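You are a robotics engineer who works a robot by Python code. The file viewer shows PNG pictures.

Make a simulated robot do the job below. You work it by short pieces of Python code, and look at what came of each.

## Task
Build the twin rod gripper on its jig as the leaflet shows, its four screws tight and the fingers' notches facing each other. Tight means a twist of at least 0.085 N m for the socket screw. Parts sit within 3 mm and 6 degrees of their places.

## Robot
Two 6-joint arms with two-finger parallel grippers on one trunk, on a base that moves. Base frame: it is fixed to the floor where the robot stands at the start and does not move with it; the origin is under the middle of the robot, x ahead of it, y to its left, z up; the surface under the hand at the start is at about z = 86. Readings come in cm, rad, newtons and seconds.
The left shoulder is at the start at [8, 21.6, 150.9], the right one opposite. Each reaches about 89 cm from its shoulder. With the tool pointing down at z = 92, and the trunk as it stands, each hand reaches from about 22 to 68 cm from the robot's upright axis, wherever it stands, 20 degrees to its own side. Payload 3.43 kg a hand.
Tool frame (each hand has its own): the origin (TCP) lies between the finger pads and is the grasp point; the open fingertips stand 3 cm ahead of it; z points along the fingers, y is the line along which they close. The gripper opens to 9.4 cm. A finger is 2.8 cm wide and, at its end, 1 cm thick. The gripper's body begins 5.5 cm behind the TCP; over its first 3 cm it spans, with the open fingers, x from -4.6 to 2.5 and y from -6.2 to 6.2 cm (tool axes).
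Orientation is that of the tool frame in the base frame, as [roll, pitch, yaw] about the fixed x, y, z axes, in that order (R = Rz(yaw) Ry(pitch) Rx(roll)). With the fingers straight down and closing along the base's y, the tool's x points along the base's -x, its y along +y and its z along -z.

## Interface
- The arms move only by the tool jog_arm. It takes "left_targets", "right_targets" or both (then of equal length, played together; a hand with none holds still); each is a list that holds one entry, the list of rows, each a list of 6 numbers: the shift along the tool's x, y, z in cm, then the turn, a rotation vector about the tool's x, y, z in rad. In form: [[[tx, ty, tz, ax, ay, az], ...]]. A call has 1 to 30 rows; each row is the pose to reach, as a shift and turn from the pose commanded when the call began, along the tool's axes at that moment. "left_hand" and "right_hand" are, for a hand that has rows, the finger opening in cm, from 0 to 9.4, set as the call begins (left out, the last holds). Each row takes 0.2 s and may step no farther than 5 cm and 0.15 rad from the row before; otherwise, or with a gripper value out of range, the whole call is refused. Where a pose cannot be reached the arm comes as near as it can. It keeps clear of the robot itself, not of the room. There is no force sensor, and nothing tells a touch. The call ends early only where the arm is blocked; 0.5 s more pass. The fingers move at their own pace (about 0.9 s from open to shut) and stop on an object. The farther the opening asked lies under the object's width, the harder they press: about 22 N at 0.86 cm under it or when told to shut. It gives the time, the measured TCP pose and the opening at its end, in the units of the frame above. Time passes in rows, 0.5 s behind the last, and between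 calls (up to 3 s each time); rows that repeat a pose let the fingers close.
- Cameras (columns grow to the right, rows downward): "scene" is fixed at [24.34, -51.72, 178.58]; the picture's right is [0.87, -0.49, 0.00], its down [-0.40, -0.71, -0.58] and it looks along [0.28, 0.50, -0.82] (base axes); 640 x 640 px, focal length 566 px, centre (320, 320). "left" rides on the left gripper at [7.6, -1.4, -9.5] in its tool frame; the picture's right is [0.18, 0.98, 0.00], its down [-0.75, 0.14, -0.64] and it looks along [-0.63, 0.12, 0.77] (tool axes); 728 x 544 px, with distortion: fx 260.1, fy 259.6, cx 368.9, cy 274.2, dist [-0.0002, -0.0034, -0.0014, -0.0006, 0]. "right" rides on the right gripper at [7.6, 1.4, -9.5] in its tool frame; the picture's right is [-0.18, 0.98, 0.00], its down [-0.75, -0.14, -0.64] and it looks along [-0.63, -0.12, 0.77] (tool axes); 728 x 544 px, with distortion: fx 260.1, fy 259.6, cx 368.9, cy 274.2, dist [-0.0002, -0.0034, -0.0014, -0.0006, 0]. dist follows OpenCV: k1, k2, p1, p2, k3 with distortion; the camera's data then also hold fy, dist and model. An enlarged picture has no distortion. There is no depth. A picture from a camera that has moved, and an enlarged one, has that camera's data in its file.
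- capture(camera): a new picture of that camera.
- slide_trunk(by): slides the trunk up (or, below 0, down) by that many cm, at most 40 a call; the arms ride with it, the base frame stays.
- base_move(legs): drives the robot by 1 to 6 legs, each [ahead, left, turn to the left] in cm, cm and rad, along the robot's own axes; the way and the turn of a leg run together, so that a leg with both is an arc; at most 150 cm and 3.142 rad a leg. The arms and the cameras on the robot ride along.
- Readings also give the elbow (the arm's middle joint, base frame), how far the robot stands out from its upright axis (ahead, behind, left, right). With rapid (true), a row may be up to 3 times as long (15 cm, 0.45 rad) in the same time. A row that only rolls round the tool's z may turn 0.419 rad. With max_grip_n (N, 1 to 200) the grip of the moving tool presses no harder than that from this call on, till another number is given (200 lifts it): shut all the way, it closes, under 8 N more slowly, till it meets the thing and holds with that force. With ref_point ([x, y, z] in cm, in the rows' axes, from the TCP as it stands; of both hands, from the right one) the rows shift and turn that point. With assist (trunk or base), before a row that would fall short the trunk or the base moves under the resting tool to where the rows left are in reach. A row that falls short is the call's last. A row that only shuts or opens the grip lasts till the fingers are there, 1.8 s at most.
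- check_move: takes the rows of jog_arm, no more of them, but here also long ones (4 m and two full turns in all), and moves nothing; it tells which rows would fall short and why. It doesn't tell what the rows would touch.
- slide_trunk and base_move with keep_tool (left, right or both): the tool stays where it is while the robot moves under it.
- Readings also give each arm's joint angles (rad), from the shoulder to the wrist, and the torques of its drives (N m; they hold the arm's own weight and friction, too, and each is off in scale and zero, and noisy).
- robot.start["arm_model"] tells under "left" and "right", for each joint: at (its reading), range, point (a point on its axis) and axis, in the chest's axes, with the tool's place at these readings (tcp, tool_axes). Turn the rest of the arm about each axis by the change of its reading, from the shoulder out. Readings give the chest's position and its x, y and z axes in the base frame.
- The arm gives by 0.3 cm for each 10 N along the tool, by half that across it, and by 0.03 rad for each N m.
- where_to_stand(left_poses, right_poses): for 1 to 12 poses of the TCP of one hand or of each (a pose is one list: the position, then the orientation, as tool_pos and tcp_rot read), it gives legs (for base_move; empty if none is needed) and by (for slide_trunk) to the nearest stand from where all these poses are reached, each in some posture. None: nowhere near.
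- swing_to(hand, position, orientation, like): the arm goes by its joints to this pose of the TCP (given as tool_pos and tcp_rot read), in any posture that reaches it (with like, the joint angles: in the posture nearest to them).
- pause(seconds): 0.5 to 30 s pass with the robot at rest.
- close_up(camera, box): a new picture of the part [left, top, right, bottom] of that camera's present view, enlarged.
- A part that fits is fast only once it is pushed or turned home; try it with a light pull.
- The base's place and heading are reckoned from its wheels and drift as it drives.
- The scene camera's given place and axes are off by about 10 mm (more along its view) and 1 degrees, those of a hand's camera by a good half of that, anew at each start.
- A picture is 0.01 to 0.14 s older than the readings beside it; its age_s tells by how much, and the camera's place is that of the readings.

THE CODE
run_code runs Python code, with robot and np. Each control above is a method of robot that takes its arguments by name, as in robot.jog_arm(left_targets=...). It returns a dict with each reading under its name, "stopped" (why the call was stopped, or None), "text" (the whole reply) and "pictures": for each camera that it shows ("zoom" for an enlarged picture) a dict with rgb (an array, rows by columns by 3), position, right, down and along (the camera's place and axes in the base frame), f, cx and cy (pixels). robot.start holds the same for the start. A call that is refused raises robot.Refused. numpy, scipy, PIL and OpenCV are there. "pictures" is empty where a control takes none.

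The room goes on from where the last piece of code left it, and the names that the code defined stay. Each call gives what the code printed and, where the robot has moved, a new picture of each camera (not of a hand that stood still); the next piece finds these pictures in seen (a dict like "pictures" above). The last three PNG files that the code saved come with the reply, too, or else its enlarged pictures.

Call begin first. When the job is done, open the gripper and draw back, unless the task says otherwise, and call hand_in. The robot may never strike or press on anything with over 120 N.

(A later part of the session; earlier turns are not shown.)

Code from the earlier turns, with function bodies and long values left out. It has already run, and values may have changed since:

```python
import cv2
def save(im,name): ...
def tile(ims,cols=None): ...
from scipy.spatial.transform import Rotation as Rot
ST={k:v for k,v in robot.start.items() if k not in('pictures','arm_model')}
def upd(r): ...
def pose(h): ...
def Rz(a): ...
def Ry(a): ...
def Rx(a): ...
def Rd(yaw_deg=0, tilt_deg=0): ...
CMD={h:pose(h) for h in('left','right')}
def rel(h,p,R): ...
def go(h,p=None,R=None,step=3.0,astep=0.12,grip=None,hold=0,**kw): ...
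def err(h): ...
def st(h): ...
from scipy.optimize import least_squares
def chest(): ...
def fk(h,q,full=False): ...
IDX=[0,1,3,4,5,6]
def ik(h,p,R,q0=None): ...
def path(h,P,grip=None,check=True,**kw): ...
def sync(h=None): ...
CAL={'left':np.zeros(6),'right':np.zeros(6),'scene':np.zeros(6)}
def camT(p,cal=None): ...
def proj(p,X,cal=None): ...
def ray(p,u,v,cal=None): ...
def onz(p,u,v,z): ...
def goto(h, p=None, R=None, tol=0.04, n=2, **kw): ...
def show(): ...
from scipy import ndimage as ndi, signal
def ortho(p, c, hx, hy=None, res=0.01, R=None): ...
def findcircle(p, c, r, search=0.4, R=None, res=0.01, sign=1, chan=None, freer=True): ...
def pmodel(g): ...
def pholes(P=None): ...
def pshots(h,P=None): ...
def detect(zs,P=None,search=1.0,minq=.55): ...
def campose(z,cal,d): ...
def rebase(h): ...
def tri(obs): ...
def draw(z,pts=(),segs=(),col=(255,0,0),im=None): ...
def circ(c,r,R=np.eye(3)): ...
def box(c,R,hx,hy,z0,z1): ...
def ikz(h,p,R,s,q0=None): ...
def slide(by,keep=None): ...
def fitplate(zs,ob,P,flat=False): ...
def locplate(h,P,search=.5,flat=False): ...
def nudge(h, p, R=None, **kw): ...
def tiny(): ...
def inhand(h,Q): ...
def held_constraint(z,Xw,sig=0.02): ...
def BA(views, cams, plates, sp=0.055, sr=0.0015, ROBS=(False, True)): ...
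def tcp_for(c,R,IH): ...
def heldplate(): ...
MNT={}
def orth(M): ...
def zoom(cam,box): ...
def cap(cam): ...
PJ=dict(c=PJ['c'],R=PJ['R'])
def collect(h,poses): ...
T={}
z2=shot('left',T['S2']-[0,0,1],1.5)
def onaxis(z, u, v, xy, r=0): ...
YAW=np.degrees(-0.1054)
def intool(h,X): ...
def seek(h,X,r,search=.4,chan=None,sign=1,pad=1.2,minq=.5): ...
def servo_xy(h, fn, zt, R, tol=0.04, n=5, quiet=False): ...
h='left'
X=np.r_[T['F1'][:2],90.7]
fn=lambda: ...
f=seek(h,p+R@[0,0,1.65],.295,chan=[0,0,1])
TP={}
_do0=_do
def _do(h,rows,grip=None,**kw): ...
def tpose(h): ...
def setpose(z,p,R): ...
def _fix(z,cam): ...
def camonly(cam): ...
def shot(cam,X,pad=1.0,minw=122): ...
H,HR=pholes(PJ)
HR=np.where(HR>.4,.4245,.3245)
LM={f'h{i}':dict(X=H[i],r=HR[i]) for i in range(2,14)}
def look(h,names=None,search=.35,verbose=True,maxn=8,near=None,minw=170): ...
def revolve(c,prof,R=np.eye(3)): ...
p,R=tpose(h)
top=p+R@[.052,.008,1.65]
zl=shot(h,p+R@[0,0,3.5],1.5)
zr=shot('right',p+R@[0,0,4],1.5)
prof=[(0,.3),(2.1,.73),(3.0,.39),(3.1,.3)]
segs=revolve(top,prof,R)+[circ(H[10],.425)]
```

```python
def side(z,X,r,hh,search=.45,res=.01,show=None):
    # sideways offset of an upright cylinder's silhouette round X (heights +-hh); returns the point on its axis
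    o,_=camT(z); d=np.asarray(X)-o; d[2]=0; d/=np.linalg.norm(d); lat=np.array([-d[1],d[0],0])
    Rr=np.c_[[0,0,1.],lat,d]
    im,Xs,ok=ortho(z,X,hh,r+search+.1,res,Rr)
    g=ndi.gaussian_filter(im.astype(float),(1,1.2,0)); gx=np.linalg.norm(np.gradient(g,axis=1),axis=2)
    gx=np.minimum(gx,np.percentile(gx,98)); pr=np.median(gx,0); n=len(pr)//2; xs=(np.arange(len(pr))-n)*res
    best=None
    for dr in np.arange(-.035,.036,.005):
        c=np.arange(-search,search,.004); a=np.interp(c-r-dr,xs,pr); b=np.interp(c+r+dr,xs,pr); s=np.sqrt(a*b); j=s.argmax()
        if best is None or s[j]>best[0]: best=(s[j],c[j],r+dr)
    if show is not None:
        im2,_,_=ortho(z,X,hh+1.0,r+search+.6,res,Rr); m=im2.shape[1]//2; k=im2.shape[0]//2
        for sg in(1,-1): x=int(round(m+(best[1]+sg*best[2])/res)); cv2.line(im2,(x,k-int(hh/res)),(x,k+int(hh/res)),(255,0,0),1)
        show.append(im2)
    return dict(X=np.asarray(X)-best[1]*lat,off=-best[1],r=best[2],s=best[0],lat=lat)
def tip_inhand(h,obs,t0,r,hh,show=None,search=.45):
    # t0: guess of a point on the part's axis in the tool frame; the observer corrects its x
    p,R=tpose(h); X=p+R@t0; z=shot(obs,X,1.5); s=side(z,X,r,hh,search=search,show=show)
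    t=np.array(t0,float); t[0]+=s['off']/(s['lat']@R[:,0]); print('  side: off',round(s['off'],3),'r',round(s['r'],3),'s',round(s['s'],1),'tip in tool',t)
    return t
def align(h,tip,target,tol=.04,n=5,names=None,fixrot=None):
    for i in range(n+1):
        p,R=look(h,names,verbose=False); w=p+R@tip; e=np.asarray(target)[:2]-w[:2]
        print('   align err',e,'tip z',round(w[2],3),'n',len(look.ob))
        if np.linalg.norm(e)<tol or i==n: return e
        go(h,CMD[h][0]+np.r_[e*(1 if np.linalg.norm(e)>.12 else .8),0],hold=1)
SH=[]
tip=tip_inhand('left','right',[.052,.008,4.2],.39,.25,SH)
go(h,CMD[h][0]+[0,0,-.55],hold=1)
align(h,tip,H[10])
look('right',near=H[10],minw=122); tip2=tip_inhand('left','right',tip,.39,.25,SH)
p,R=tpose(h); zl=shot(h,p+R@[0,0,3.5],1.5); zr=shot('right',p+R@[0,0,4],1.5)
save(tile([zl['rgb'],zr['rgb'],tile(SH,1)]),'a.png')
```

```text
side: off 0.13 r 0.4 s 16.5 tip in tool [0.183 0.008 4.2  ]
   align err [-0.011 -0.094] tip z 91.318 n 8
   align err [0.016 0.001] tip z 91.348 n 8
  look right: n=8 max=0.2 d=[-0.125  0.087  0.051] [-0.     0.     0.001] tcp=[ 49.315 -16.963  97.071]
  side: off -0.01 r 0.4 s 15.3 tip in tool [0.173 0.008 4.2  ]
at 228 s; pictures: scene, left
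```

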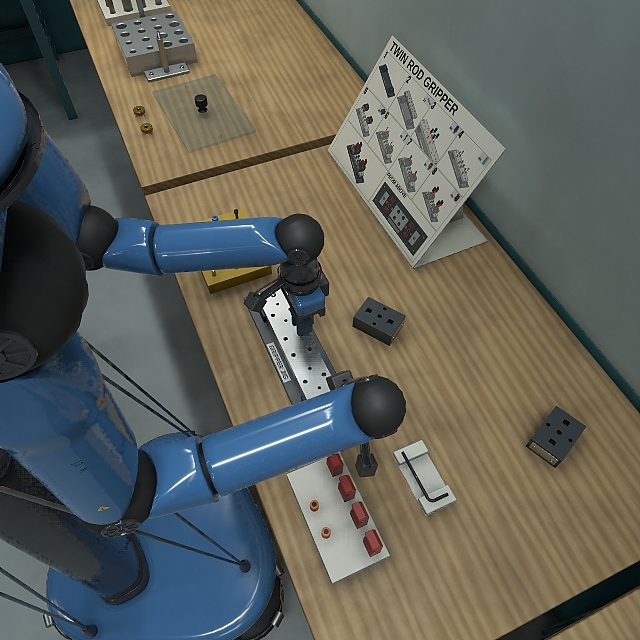

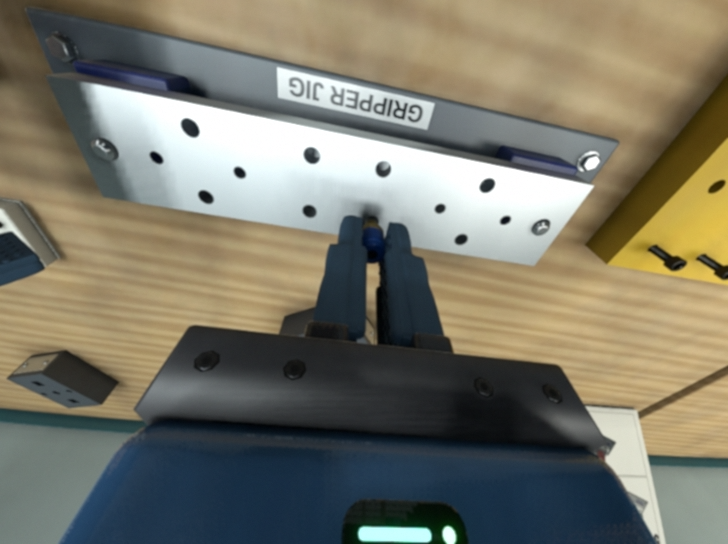

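```python
def jac(h):
    q=np.array(ST[h+'_joint angles']); p,R=fk(h,q); J=[]
    for i in IDX:
        d=np.zeros(7); d[i]=1e-4; a,b=fk(h,q+d); J.append(np.r_[(a-p)/100,Rot.from_matrix(b@R.T).as_rotvec()]/1e-4)
    return np.array(J).T
def tq(h): return np.array(ST[h+'_joint torques'])[IDX]
def force(h,t0):
    J=jac(h); w=1/np.array([.3,.45,.2,.08,.07,.04]); d=tq(h)-t0
    return -np.linalg.lstsq(J[:3].T*w[:,None],d*w,rcond=None)[0]
def step(h,dz,t0,topfn=None,dxy=(0,0),names=None):
    go(h,CMD[h][0]+[dxy[0],dxy[1],dz],step=.15,hold=2); p,R=look(h,names,verbose=False)
    s=f'   cmd z {CMD[h][0][2]:.2f} true {p} F {np.round(force(h,t0),1)}'
    if topfn:
        try: s+=f' top {topfn()}'
        except RuntimeError: s+=' top ?'
    print(s); return p,R
def ftop(h='left',zt=1.45):
    p,R=tpose(h); f=seek(h,p+R@[.17,0,zt],.295,chan=[0,0,1],minq=.4); return np.round(R.T@(f['C']-p),3)
t0=tq(h); print(ftop())
for i in range(5): step(h,-.3,t0,ftop)
p,R=tpose(h); zl=shot(h,p+R@[0,0,3.0],1.5); zr=shot('right',p+R@[0,0,3.5],1.5)
save(tile([zl['rgb'],zr['rgb']]),'a.png')
```

```text
[ 0.191 -0.022  1.45 ]
   cmd z 95.15 true [53.147  0.912 95.237] F [ 0.1 -0.  -0.2] top [ 0.191 -0.022  1.45 ]
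   cmd z 94.85 true [53.18   0.941 95.091] F [0.5 1.  3.2] top [ 0.191 -0.021  1.45 ]
   cmd z 94.55 true [53.154  0.987 94.554] F [ 1.2  2.5 -0.1] top [ 0.191 -0.021  1.45 ]
   cmd z 94.25 true [53.151  0.997 94.265] F [ 0.4  0.9 -0.7] top [ 0.191 -0.021  1.45 ]
   cmd z 93.95 true [53.18   1.024 94.12 ] F [-0.9  1.6  3.8] top [ 0.189 -0.024  1.45 ]
at 233 s; pictures: scene, left, a.png
```

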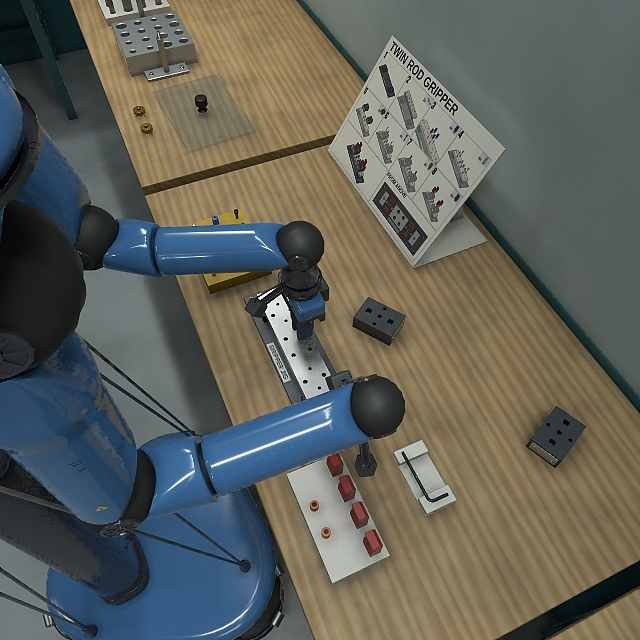

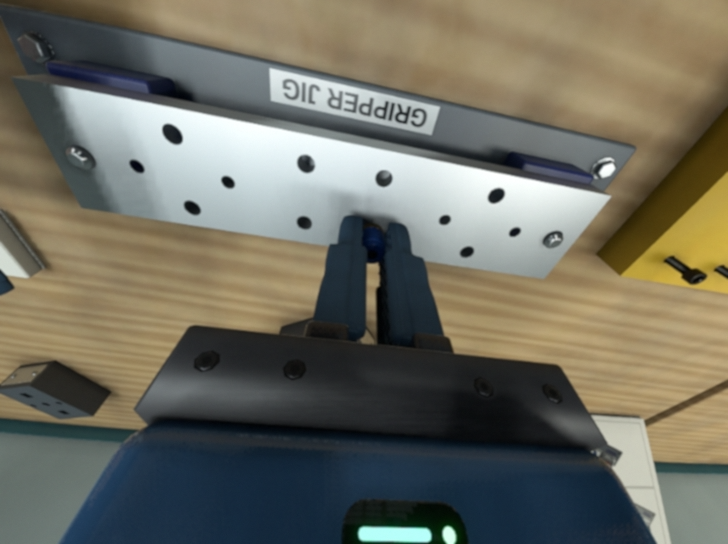

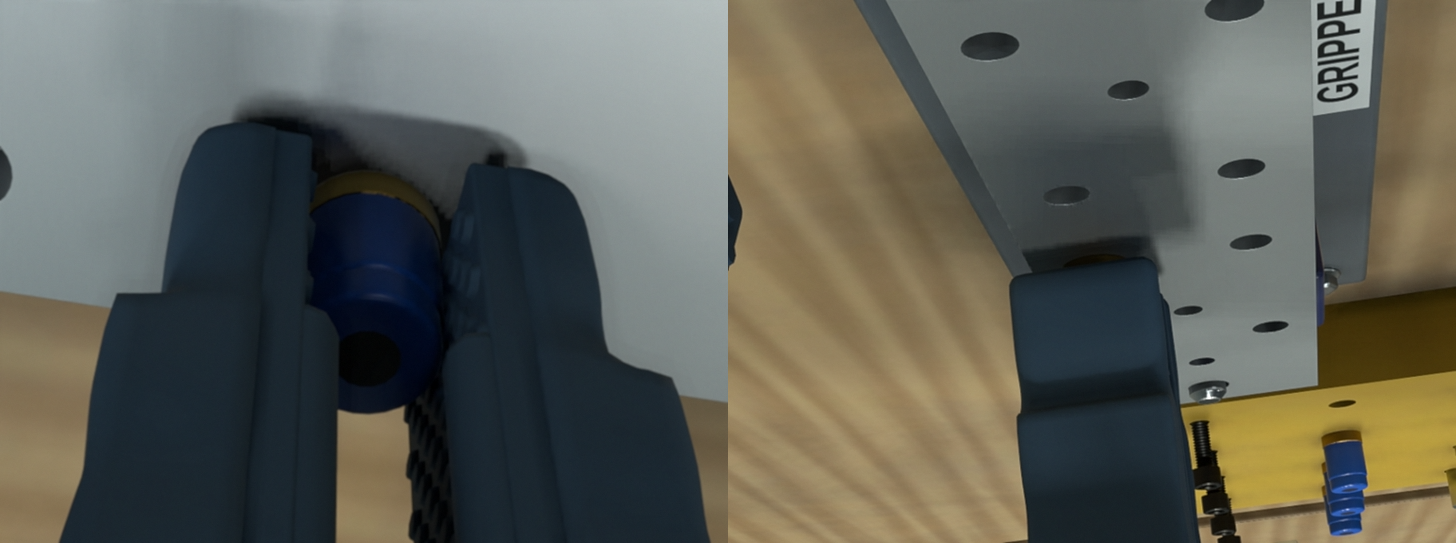

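```python
for i in range(3): step(h,-.2,t0,ftop)
print('pull')
for dz in (.4,.25,.15,.15): step(h,dz,t0,ftop)
tiny()
```

```text
cmd z 93.75 true [53.169  1.02  94.12 ] F [0.6 3.5 9.6] top [ 0.186 -0.023  1.45 ]
   cmd z 93.55 true [53.162  1.026 94.122] F [-0.8  2.4 15.5] top [ 0.183 -0.024  1.45 ]
   cmd z 93.35 true [53.154  1.027 94.117] F [ 0.8  4.6 21.7] top [ 0.175 -0.023  1.45 ]
pull
   cmd z 93.75 true [53.162  1.026 94.116] F [0.8 3.6 9.8] top [ 0.176 -0.023  1.45 ]
   cmd z 94.00 true [53.167  1.026 94.116] F [1.1 2.9 2.2] top [ 0.179 -0.023  1.45 ]
   cmd z 94.15 true [53.164  1.028 94.117] F [ 1.3  1.4 -3.3] top [ 0.18  -0.025  1.45 ]
   cmd z 94.30 true [53.172  1.03  94.114] F [ 0.1 -0.6 -8.1] top [ 0.182 -0.025  1.45 ]
at 239 s; pictures: scene, t.png
```

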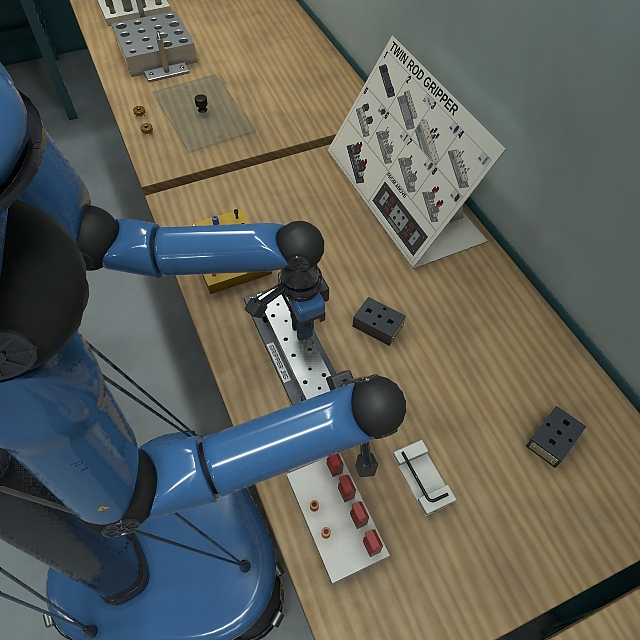

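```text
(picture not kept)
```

```python
go(h,CMD[h][0]+[0,0,-.3],hold=1); go(h,grip=2.4,hold=3); go(h,CMD[h][0]+[0,0,4],step=1.5)
f=seek(h,H[10]+[0,0,2.1],.295,chan=[0,0,1]); look(h); f=seek(h,H[10]+[0,0,2.1],.295,chan=[0,0,1]); print('seated top',f['C']-H[10],f['r'])
del LM['h10']; LM['f10']=dict(X=f['C'],r=.295,chan=[0,0,1])
def pick_cyl(h,X,ztop,r,chan,sign,zt,op,yaw=None,lift=5,travel=98.2):
    X=np.r_[X[:2],ztop]; R=Rd(YAW if yaw is None else yaw)
    go(h,np.r_[CMD[h][0][:2],max(travel,CMD[h][0][2])])
    go(h,np.r_[X[:2],travel],R,grip=op); go(h,np.r_[X[:2],ztop+3.9],hold=2)
    fn=lambda: seek(h,X,r,chan=chan,sign=sign,minq=.4)['C']
    servo_xy(h,fn,None,None,tol=.1,n=2,quiet=True)
    go(h,np.r_[CMD[h][0][:2],ztop+zt],step=1,hold=2)
    e=servo_xy(h,fn,None,None,tol=.05,n=3,quiet=True); print('  pick err',e,'z',pose(h)[0][2]); zt=pose(h)[0][2]-ztop
    go(h,grip=0,hold=5); print('  grip',ST[h+'_grip_width'])
    go(h,CMD[h][0]+[0,0,lift/2],step=.6); go(h,np.r_[CMD[h][0][:2],travel],step=1.5,hold=1)
    p,R=pose(h); f=seek(h,p+R@[0,0,zt],r,chan=chan,sign=sign,minq=.4); t=R.T@(f['C']-p); print('  top in tool',t); return t
def insert(h,t0,zseat,topfn,push=.7,pull=.25,names=None,fmax=14):
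    # descend till the true TCP height is zseat; stop on a jam
    p,R=tpose(h)
    while p[2]-zseat>.12:
        p,R=step(h,-min(.3,max(.15,p[2]-zseat+.05)),t0,topfn,names=names)
        if force(h,t0)[2]>fmax and p[2]-zseat>.2: raise RuntimeError('jam')
        if force(h,t0)[2]>fmax: break
    zc=CMD[h][0][2]-force(h,t0)[2]*-.03
    p,R=step(h,zc-push-CMD[h][0][2],t0,topfn,names=names)
    if pull: step(h,zc+pull-CMD[h][0][2],t0,topfn,names=names)
    go(h,np.r_[CMD[h][0][:2],zc-.05],hold=1)
    return p
def do_fitting(name,i):
    h='left'
    top=pick_cyl(h,T[name],90.88,.295,[0,0,1],1,1.45,2.6)
    go(h,np.r_[H[i][:2],98.2]); go(h,np.r_[H[i][:2],96.0],step=1,hold=2)
    look(h); look('right',near=H[i],minw=122,verbose=False); SH=[]
    tip=tip_inhand(h,'right',[top[0],0,top[2]+2.6],.39,.22,SH)
    save(SH[0],'s.png')
    if abs(tip[0]-top[0])>.25: raise RuntimeError('side view disagrees')
    align(h,tip,H[i],tol=.08,n=2)
    go(h,CMD[h][0]+[0,0,-.5],step=.25,hold=1)
    align(h,tip,H[i],tol=.045,n=3)
    t0=tq(h); zs=H[i][2]+2.1+top[2]-(tip[0]-top[0])/.7
    insert(h,t0,zs,lambda:ftop(h,top[2]))
    go(h,grip=2.4,hold=3); go(h,CMD[h][0]+[0,0,4],step=1.5,hold=1)
    del LM[f'h{i}']; look(h,verbose=False); f=seek(h,H[i]+[0,0,2.1],.295,chan=[0,0,1]); print('seated top',f['C']-H[i],f['r'])
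    LM[f'f{i}']=dict(X=f['C'],r=.295,chan=[0,0,1])
do_fitting('F2',11)
```

```text
look left: n=8 max=0.6 d=[-0.112  0.196  0.034] [0.001 0.    0.003] tcp=[53.068  1.036 98.164]
seated top [-0.019  0.002  2.1  ] 0.29008210594697265
  pick err [ 0.032 -0.036] z 92.43
  grip 1.25
  top in tool [-0.015 -0.027  1.55 ]
  look left: n=8 max=0.7 d=[0.096 0.065 0.113] [-0.     0.     0.002] tcp=[49.986  1.475 95.973]
  side: off -0.046 r 0.395 s 21.1 tip in tool [-0.061  0.     4.15 ]
   align err [-0.213 -0.113] tip z 91.823 n 8
   align err [-0.023  0.001] tip z 91.914 n 8
   align err [ 0.056 -0.031] tip z 91.387 n 8
   align err [ 0.017 -0.012] tip z 91.409 n 8
   cmd z 95.20 true [49.759  1.309 95.242] F [-0.4  0.3  1.4] top [-0.018 -0.027  1.55 ]
   cmd z 94.90 true [49.797  1.318 94.886] F [0.5 2.8 0.7] top [-0.018 -0.026  1.549]
   cmd z 94.60 true [49.781  1.301 94.712] F [0.7 3.6 2.1] top [-0.018 -0.026  1.549]
   cmd z 94.30 true [49.76   1.309 94.386] F [0.6 3.5 1.6] top [-0.019 -0.026  1.55 ]
   cmd z 93.65 true [49.774  1.379 94.237] F [-2.3  3.6 15.1] top [-0.023 -0.025  1.55 ]
   cmd z 94.60 true [49.802  1.373 94.289] F [ 0.3  2.9 -9.9] top [-0.039 -0.027  1.55 ]
seated top [-0.017  0.     2.1  ] 0.2897506397684013
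at 267 s; pictures: scene, left, s.png
```

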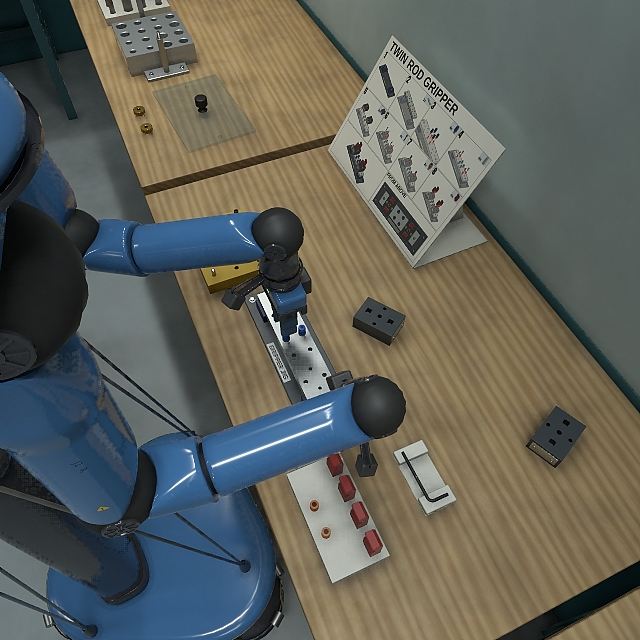

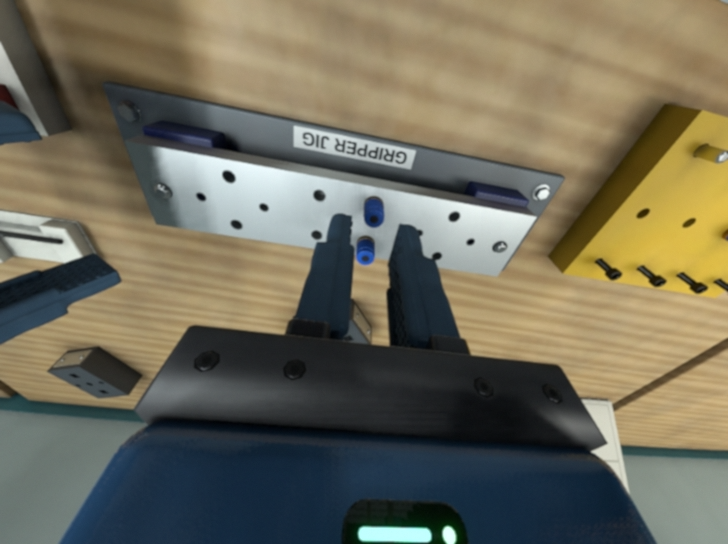

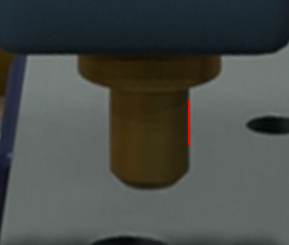

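```python
insert.__defaults__=(.7,.1,None,14)
do_fitting('F3',12)
do_fitting('F4',13)
zr=shot('right',PJ['c']+[0,0,1],3); zl=shot('left',PJ['c']+[0,0,1],3.5)
save(tile([zl['rgb'],zr['rgb']]),'a.png')
```

```text
pick err [ 0.015 -0.037] z 92.42
  grip 1.28
  top in tool [ 0.003 -0.025  1.54 ]
  look left: n=8 max=1.3 d=[0.045 0.017 0.053] [-0.001 -0.     0.002] tcp=[52.625 -2.653 96.033]
  side: off -0.026 r 0.395 s 16.5 tip in tool [-0.023  0.     4.14 ]
   align err [-0.04  -0.087] tip z 91.893 n 8
   align err [-0.008 -0.06 ] tip z 91.923 n 8
   align err [-0.032 -0.006] tip z 91.446 n 8
   cmd z 95.20 true [52.692 -2.685 95.288] F [ 0.2 -0.2 -0.9] top [-0.005 -0.024  1.54 ]
   cmd z 94.90 true [52.663 -2.715 95.163] F [-1.2  0.4  3.2] top [-0.005 -0.024  1.54 ]
   cmd z 94.60 true [52.638 -2.672 94.703] F [-0.6 -0.2 -0.3] top [-0.004 -0.025  1.54 ]
   cmd z 94.30 true [52.624 -2.687 94.425] F [-0.6  0.   0.6] top [-0.005 -0.025  1.54 ]
   cmd z 94.08 true [52.625 -2.698 94.219] F [-0.3 -0.2 -0.5] top [-0.005 -0.025  1.54 ]
   cmd z 93.37 true [52.607 -2.718 94.162] F [-4.4  1.3 19.6] top [-0.028 -0.02   1.54 ]
   cmd z 94.17 true [52.615 -2.719 94.164] F [-2.3  0.5 -3.6] top [-0.02 -0.02  1.54]
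seated top [-0.02   0.009  2.1  ] 0.28962109210840725
  pick err [0.01  0.046] z 92.33
  grip 1.27
  top in tool [-0.056 -0.028  1.45 ]
  look left: n=8 max=1.1 d=[-0.075  0.033  0.093] [-0.002  0.     0.002] tcp=[49.645 -2.357 95.993]
  side: off 0.046 r 0.395 s 4.4 tip in tool [-0.01  0.    4.05]
   align err [-0.235 -0.049] tip z 91.943 n 8
   align err [0.022 0.009] tip z 92.012 n 8
   align err [ 0.097 -0.024] tip z 91.567 n 8
   align err [ 0.096 -0.024] tip z 91.517 n 8
   align err [-0.     0.031] tip z 91.463 n 8
   cmd z 95.20 true [49.447 -2.443 95.29 ] F [ 0.1  0.1 -0.8] top ?
   cmd z 94.90 true [49.418 -2.418 94.955] F [ 0.1  0.1 -1.1] top ?
   cmd z 94.60 true [49.443 -2.42  94.614] F [ 0.  -0.  -1.2] top ?
   cmd z 94.30 true [49.473 -2.434 94.369] F [-0.2  0.2  0.1] top ?
   cmd z 94.00 true [49.455 -2.415 93.997] F [ 0. -0. -1.] top ?
   cmd z 93.27 true [49.401 -2.373 93.627] F [-0.9  1.2  7.5] top ?
   cmd z 94.07 true [49.44  -2.376 94.096] F [-0.   0.1 -0.6] top ?
Traceback (most recent call last):
  File "code37", line 4, in <module>
    do_fitting('F4',13)
    ~~~~~~~~~~^^^^^^^^^
  File "code36", line 42, in do_fitting
    del LM[f'h{i}']; look(h,verbose=False); f=seek(h,H[i]+[0,0,2.1],.295,chan=[0,0,1]); print('seated top',f['C']-H[i],f['r'])
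                                              ~~~~^^^^^^^^^^^^^^^^^^^^^^^^^^^^^^^^^^^^
  File "code30", line 7, in seek
    if not f or f['q']<minq: save(draw(z,[X]),'fail.png'); raise RuntimeError(f'not found {f}')
                                                           ^^^^^^^^^^^^^^^^^^^^^^^^^^^^^^^^^^^^
RuntimeError: not found {'C': array([49.22 , -2.535, 92.679]), 'r': np.float64(0.33992193671089804), 'q': np.float64(0.23411042881914043), 'inl': np.float64(0.18055555555555555), 'uv': array([354.61, 257.1 ])}
at 325 s; pictures: scene, left, s.png, fail.png
```

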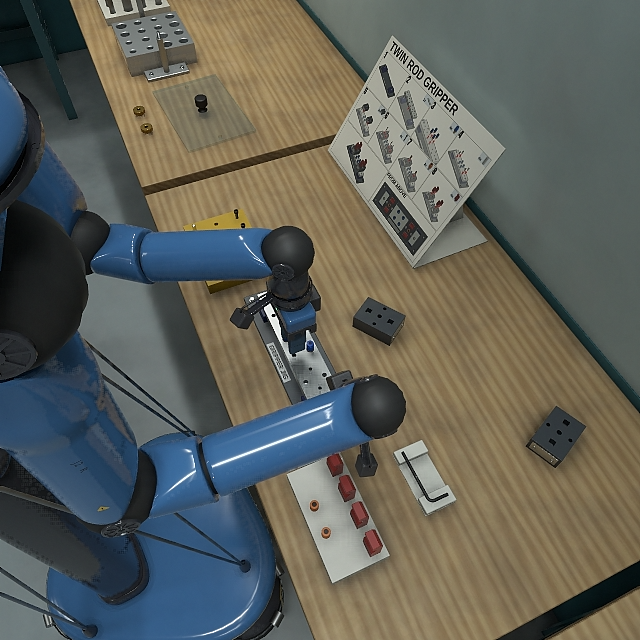

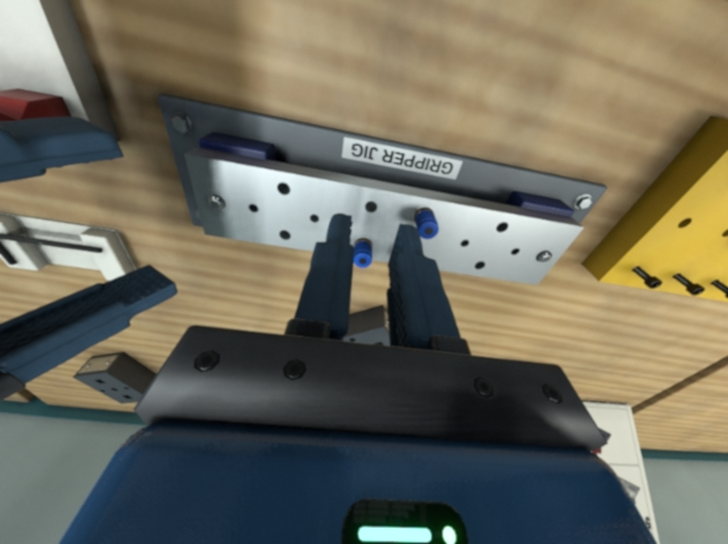

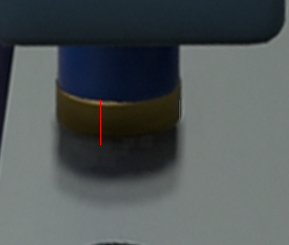

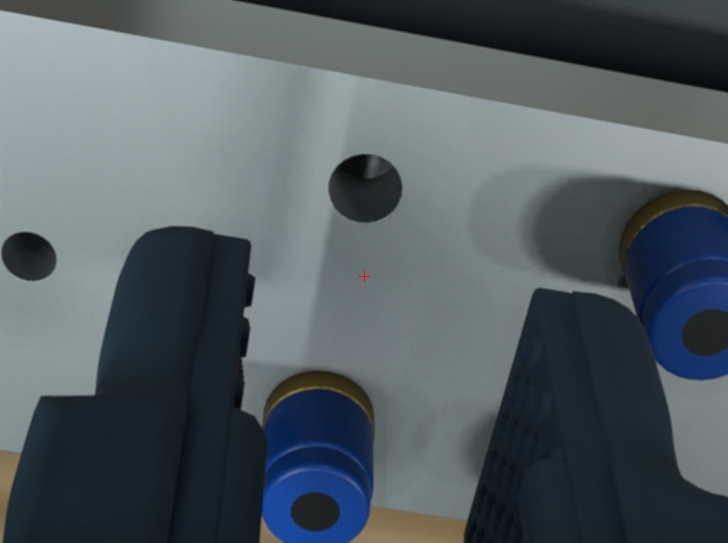

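```python
LM['h13']=dict(X=H[13],r=.4245)
st('left')
go('left',[50,8,102],Rd(YAW),grip=6); 
c1=cap('left')
go('left',[54,28,102],Rd(YAW),hold=1); c2=cap('left')
go('left',[52,48,102],Rd(YAW),hold=1)
zs=zoom('scene',[130,170,360,400]); c3=cap('right')
save(tile([c1['rgb'],c2['rgb'],zs['rgb'],c3['rgb']],2),'a.png')
```

```text
left pos [49.46 -2.55 98.02] err [ 0.109 -0.045  0.1  ] [-0.002 -0.003 -0.   ] grip 2.41 q [-0.675, 0.084, 0.0, 1.712, -0.002, -1.792, 0.571] tq [-0.66, 12.54, 0.88, 10.07, -0.02, -0.11, -0.11] t 324.6
at 330 s; pictures: scene, left, a.png
```

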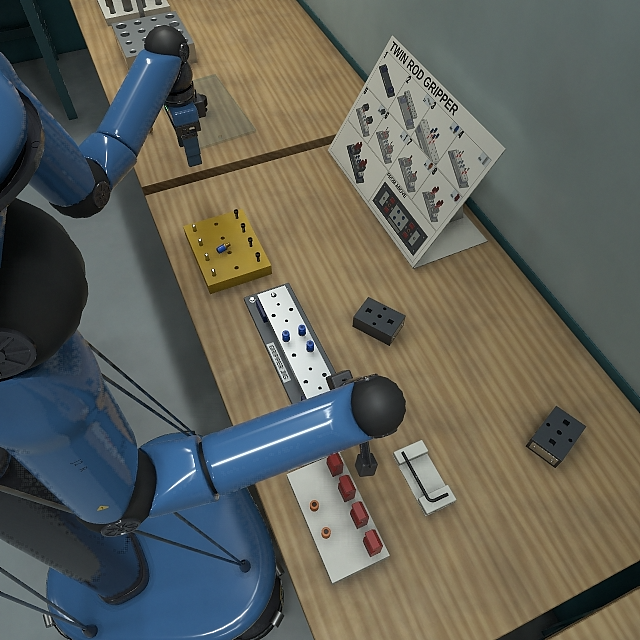

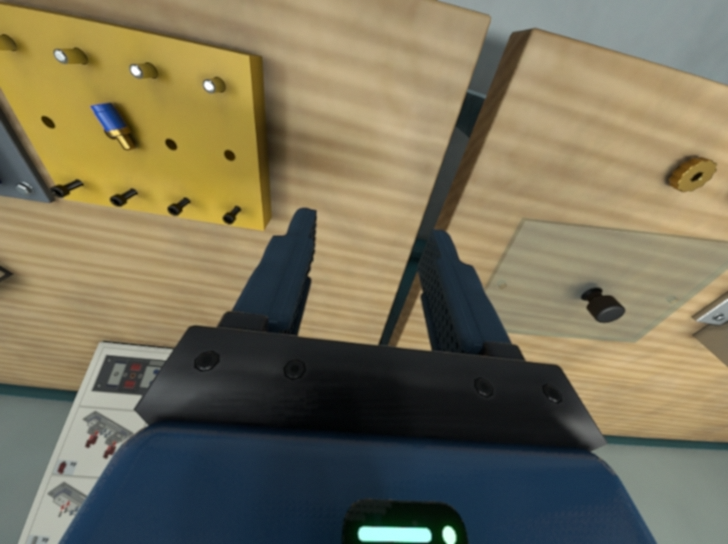

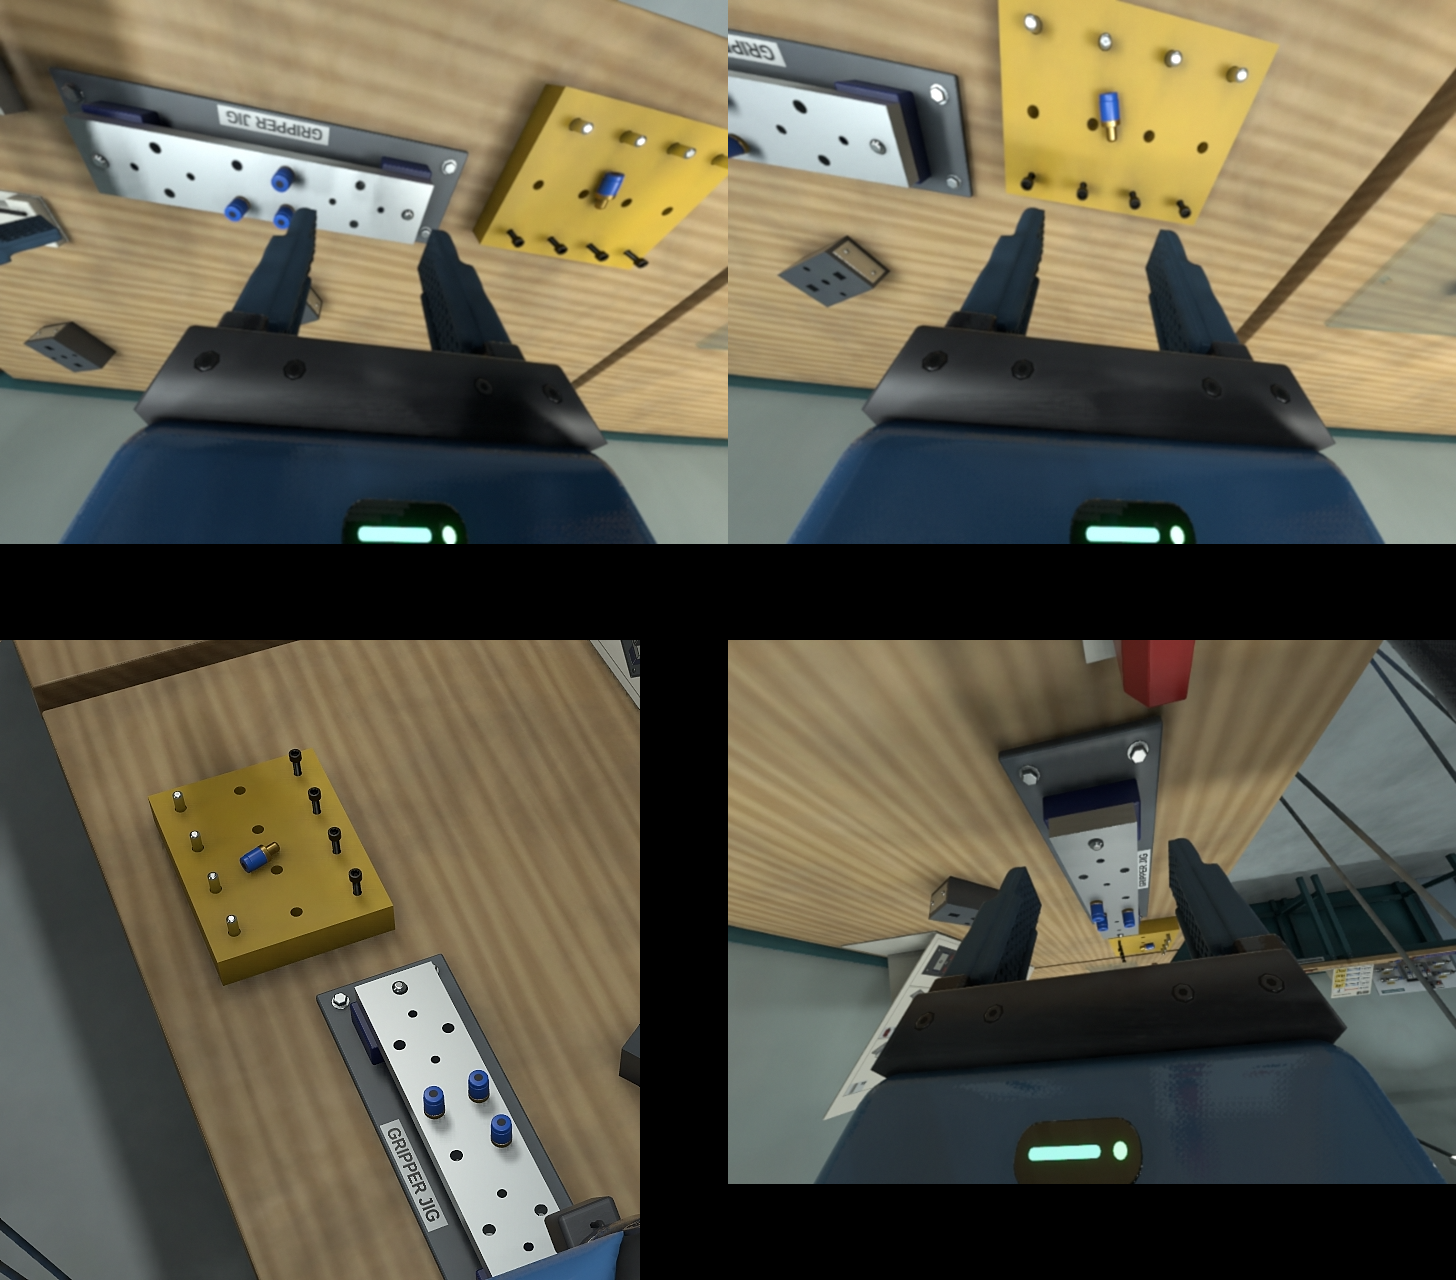

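```python
go('left',[54,29,97],Rd(YAW),grip=4,hold=3)
za=shot('left',[50,28.7,89.4],2.2)
TH={}
obs={k:[] for k in('F1','F2','F3','F4')}
def trayholes():
    for k in obs:
        X=np.r_[T[k][:2],88.75]; z=shot('left',X,1); f=findcircle(z,X,.425,.4)
        if f and f['q']>.6 and f['inl']>.7: obs[k].append((z,*f['uv'])); print(k,f['C'],round(f['r'],3))
trayholes()
go('left',[50,25,96.5],Rd(-90),hold=3); zb=shot('left',[50,28.7,89.4],2.2); trayholes()
go('left',[50,26,96.5],Rd(84),hold=3); zc=shot('left',[50,28.7,89.4],2.2); trayholes()
for k in obs:
    if len(obs[k])>1: print(k,tri(obs[k]))
def grid(z,c,hx,hy=None,res=.01,R=None,st=1.0):
    im,X,ok=ortho(z,c,hx,hy,res,R); im=im.copy(); n,m=im.shape[0]//2,im.shape[1]//2
    for k in np.arange(-20,21)*st:
        for l in np.arange(-20,21)*st:
            cv2.drawMarker(im,(int(round(m+l/res)),int(round(n+k/res))),(255,0,0) if (k or l) else (0,255,0),cv2.MARKER_CROSS,7,1)
    return im
save(tile([grid(z,[50,28.7,89.45],2.5) for z in(za,zb,zc)]),'a.png')
```

```text
F1 [49.771 22.677 88.75 ] 0.46
F2 [50.258 27.186 88.75 ] 0.461
F3 [50.739 31.69  88.75 ] 0.46
F4 [51.22  36.188 88.75 ] 0.459
F1 [49.719 22.847 88.75 ] 0.459
F3 [50.685 31.865 88.75 ] 0.461
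F1 [49.746 22.791 88.75 ] 0.456
F2 [50.231 27.26  88.75 ] 0.455
F3 [50.716 31.728 88.75 ] 0.453
F4 [51.195 36.195 88.75 ] 0.452
F1 (array([49.744, 22.767, 88.747]), [0.089, 0.072, 0.024])
F2 (array([50.233, 27.193, 88.874]), [0.002, 0.002])
F3 (array([50.728, 31.794, 88.634]), [0.09, 0.07, 0.024])
F4 (array([51.202, 36.169, 88.782]), [0.009, 0.009])
at 341 s; pictures: scene, left, a.png
```

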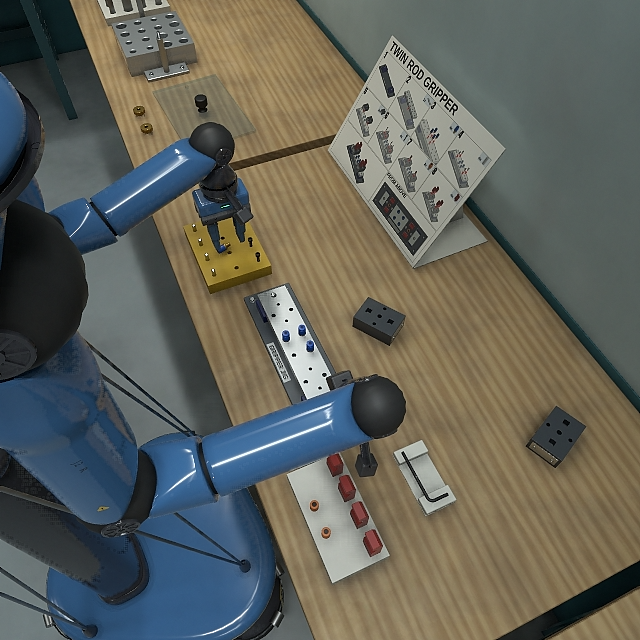

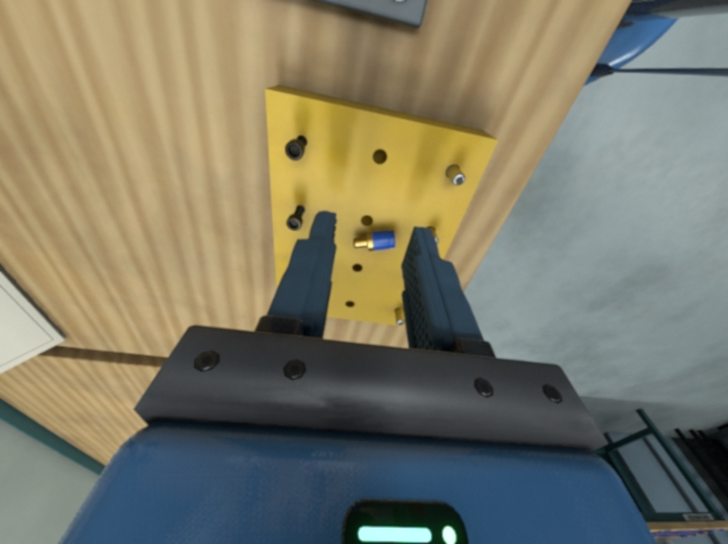

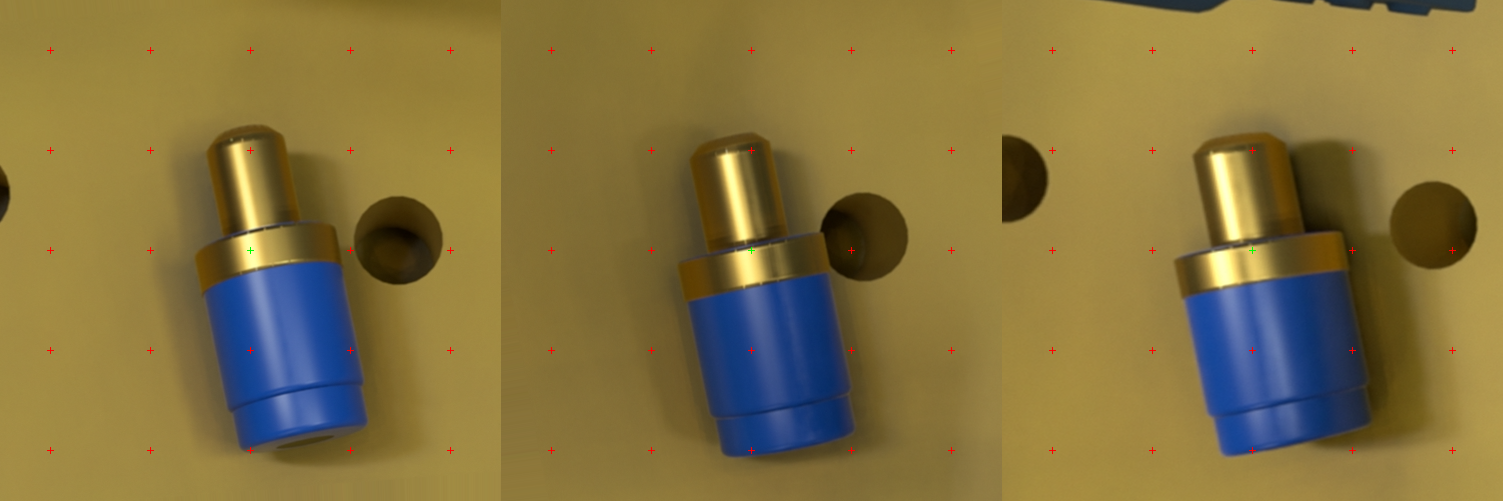

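```python
def chk(h,P):
    r=robot.check_move(**{h+'_targets':[[list(map(float,rel(h,a,b))) for a,b in P]]}); print([x for x in r['text'].split('\n') if x][:4])
ang=np.radians(11); av=np.array([np.cos(ang),np.sin(ang),0]); ftop0=np.array([48.12,28.17,88.78+.71])
Rp=Rd(11,45); C1=ftop0+av*.6; C1[2]=88.82; Pp=C1-Rp@[1.4,0,3]; print(Pp)
go('left',[54,28,99],Rd(11,10))
chk('left',[(Pp+[3,0,5],Rd(11,30)),(Pp+[0,0,3],Rp),(Pp,Rp)])
for yaw in (60,84,100,120):
    Rq=Rd(yaw,-45); tipt=Rp.T@(ftop0+3.1*av-Pp); Pq=np.array([50.73,31.76,89.3])-Rq@tipt
    print(yaw,Pq,ik('left',Pq,Rq),ik('left',Pq+[0,0,4],Rq)[1])
```

```text
[47.598 28.069 91.931]
['every row is in reach']
60 [51.951 33.874 92.931] (array([ 0.555,  0.385,  0.   ,  0.946,  0.38 , -2.023,  0.535]), np.float64(-0.016308580556771535)) -0.15684727603002102
84 [50.985 34.188 92.931] (array([ 0.681,  0.237,  0.   ,  1.164,  0.569, -1.955,  0.849]), np.float64(0.052585711219673925)) -0.0627620860022664
100 [50.306 34.164 92.931] (array([ 0.754,  0.124,  0.   ,  1.315,  0.666, -1.866,  1.049]), np.float64(0.14082667072241795)) 0.03778523337032458
120 [49.509 33.874 92.931] (array([ 0.823, -0.03 ,  0.   ,  1.495,  0.75 , -1.705,  1.282]), np.float64(0.3026076982002517)) 0.20957209376205066
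at 344 s; pictures: scene, left
```

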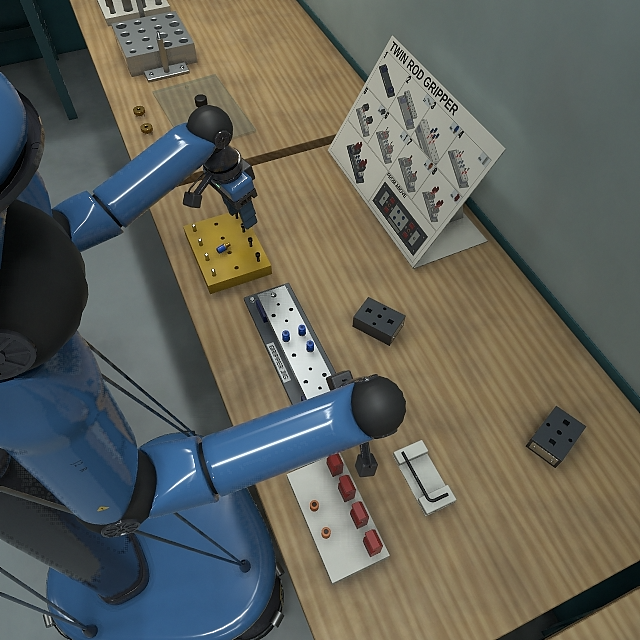

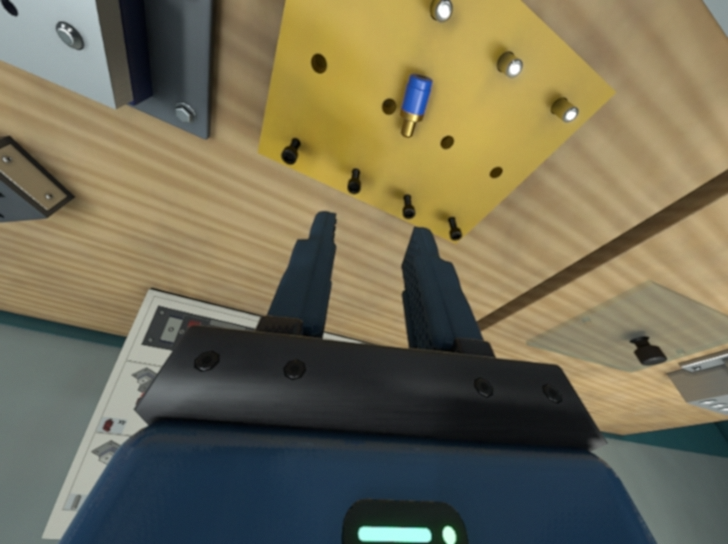

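```python
JX,JY=PJ['R'][:,0],PJ['R'][:,1]
for i in range(4): LM[f't{i+1}']=dict(X=np.array([50.475,29.475,88.78])+JY*4.5*(i-1.5),r=.455)
TN=['t1','t2','t3','t4']
setp=look('left',TN); za=shot('left',[50,28.7,89.4],2.2); g1=grid(za,[50,28.7,89.49],2.5)
go('left',Pp+[3,0,5],Rd(11,30),grip=2.8); go('left',Pp+[0,0,3],Rp,step=1.5); go('left',Pp+[0,0,1.6],step=1,hold=2)
p,R=look('left',TN); print(p-Pp,Rot.from_matrix(R@Rp.T).as_rotvec())
z=shot('left',ftop0+av,2)
Rf=np.c_[np.cross([0,0,1.],av),[0,0,1.],av]
save(tile([g1,draw(z,segs=revolve(ftop0,[(0,.3),(.05,.65),(2.1,.72),(3.1,.3)],Rf))]),'a.png')
```

```text
look left: n=4 max=0.4 d=[ 0.103 -0.034  0.146] [-0.    -0.     0.002] tcp=[54.183 27.946 99.036]
  look left: n=4 max=0.8 d=[-0.068  0.03   0.069] [-0.     0.     0.001] tcp=[47.662 27.99  93.629]
[ 0.064 -0.078  1.697] [ 0.001  0.005 -0.003]
at 346 s; pictures: scene, left, a.png
```

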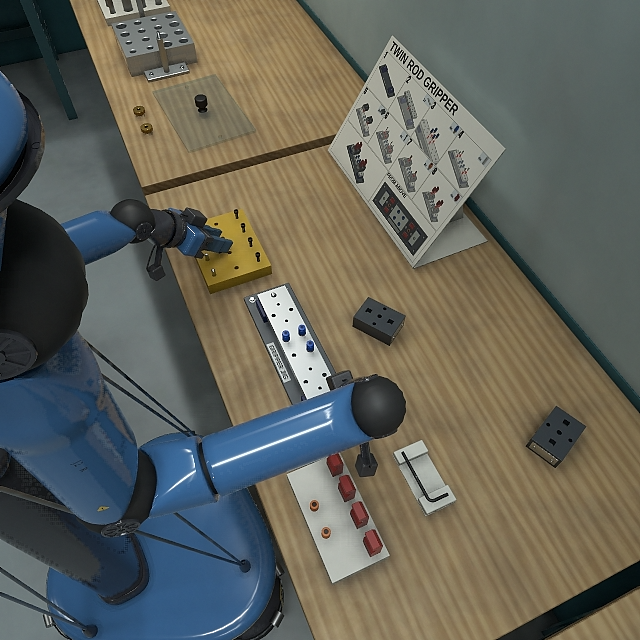

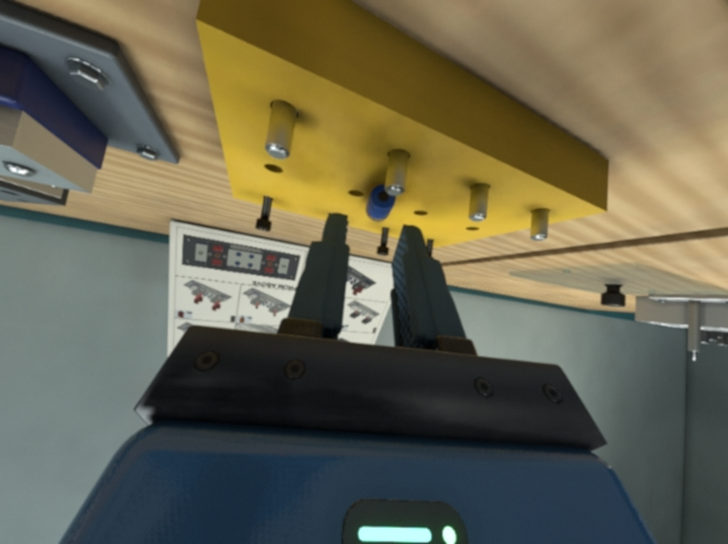

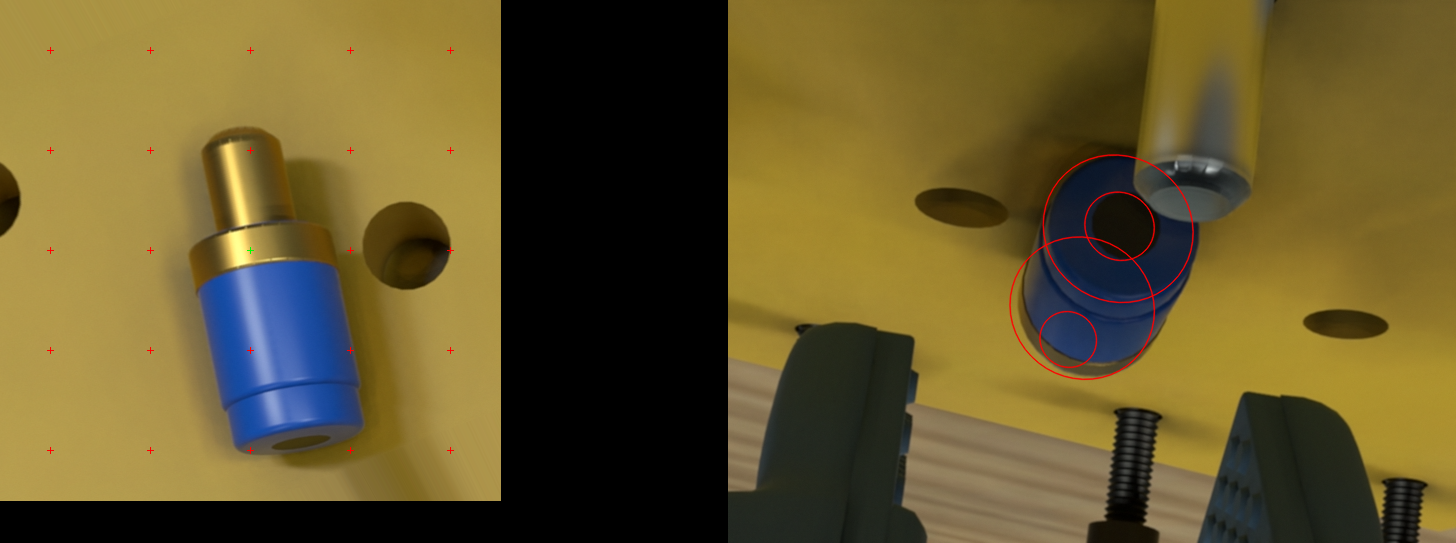

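```python
def tgo(h,p,R=None,**kw):
    # move so that the true pose (last look) becomes p,R
    pm,Rm=tpose(h); pc,Rc=CMD[h]
    return go(h,pc+(np.asarray(p)-pm),None if R is None else R@Rm.T@Rc,**kw)
Pp2=Pp+[-.03,.05,0]
tgo('left',Pp2+[0,0,.4],step=.5,hold=2); t0=tq('left')
p,R=look('left',TN); print(p-Pp2)
tgo('left',Pp2,step=.2,hold=2); p,R=look('left',TN); print(p-Pp2,force('left',t0))
go('left',grip=0,hold=5); print(ST['left_grip_width']); p,R=look('left',TN)
z=shot('left',ftop0+av,2); f=findcircle(z,ftop0,.295,.3,R=Rf,chan=[0,0,1]); print(f)
FT=R.T@(f['C']-p); FA=R.T@av; FRf=R.T@Rf; print(FT,FA)
go('left',CMD['left'][0]+[0,0,3],step=.6,hold=1); print(ST['left_grip_width'])
p,R=pose('left'); z2=shot('left',p+R@(FT+FA),2)
save(tile([draw(z,segs=revolve(f['C'],[(0,.3),(2.1,.72)],Rf)),draw(z2,segs=revolve(p+R@FT,[(0,.3),(2.1,.72),(3.1,.3)],R@FRf))]),'a.png')
```

```text
look left: n=1 max=0.0 d=[-0.02   0.028 -0.044] [0. 0. 0.] tcp=[47.69  28.198 92.336]
[0.121 0.079 0.405]
Traceback (most recent call last):
  File "code42", line 9, in <module>
    tgo('left',Pp2,step=.2,hold=2); p,R=look('left',TN); print(p-Pp2,force('left',t0))
                                        ~~~~^^^^^^^^^^^
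  File "code32", line 42, in look
    if len(ob)<1: raise RuntimeError('no landmarks')
                  ^^^^^^^^^^^^^^^^^^^^^^^^^^^^^^^^^^
RuntimeError: no landmarks
at 349 s; pictures: scene, left, 1081_zoom.png, 1082_zoom.png, 1083_zoom.png
```

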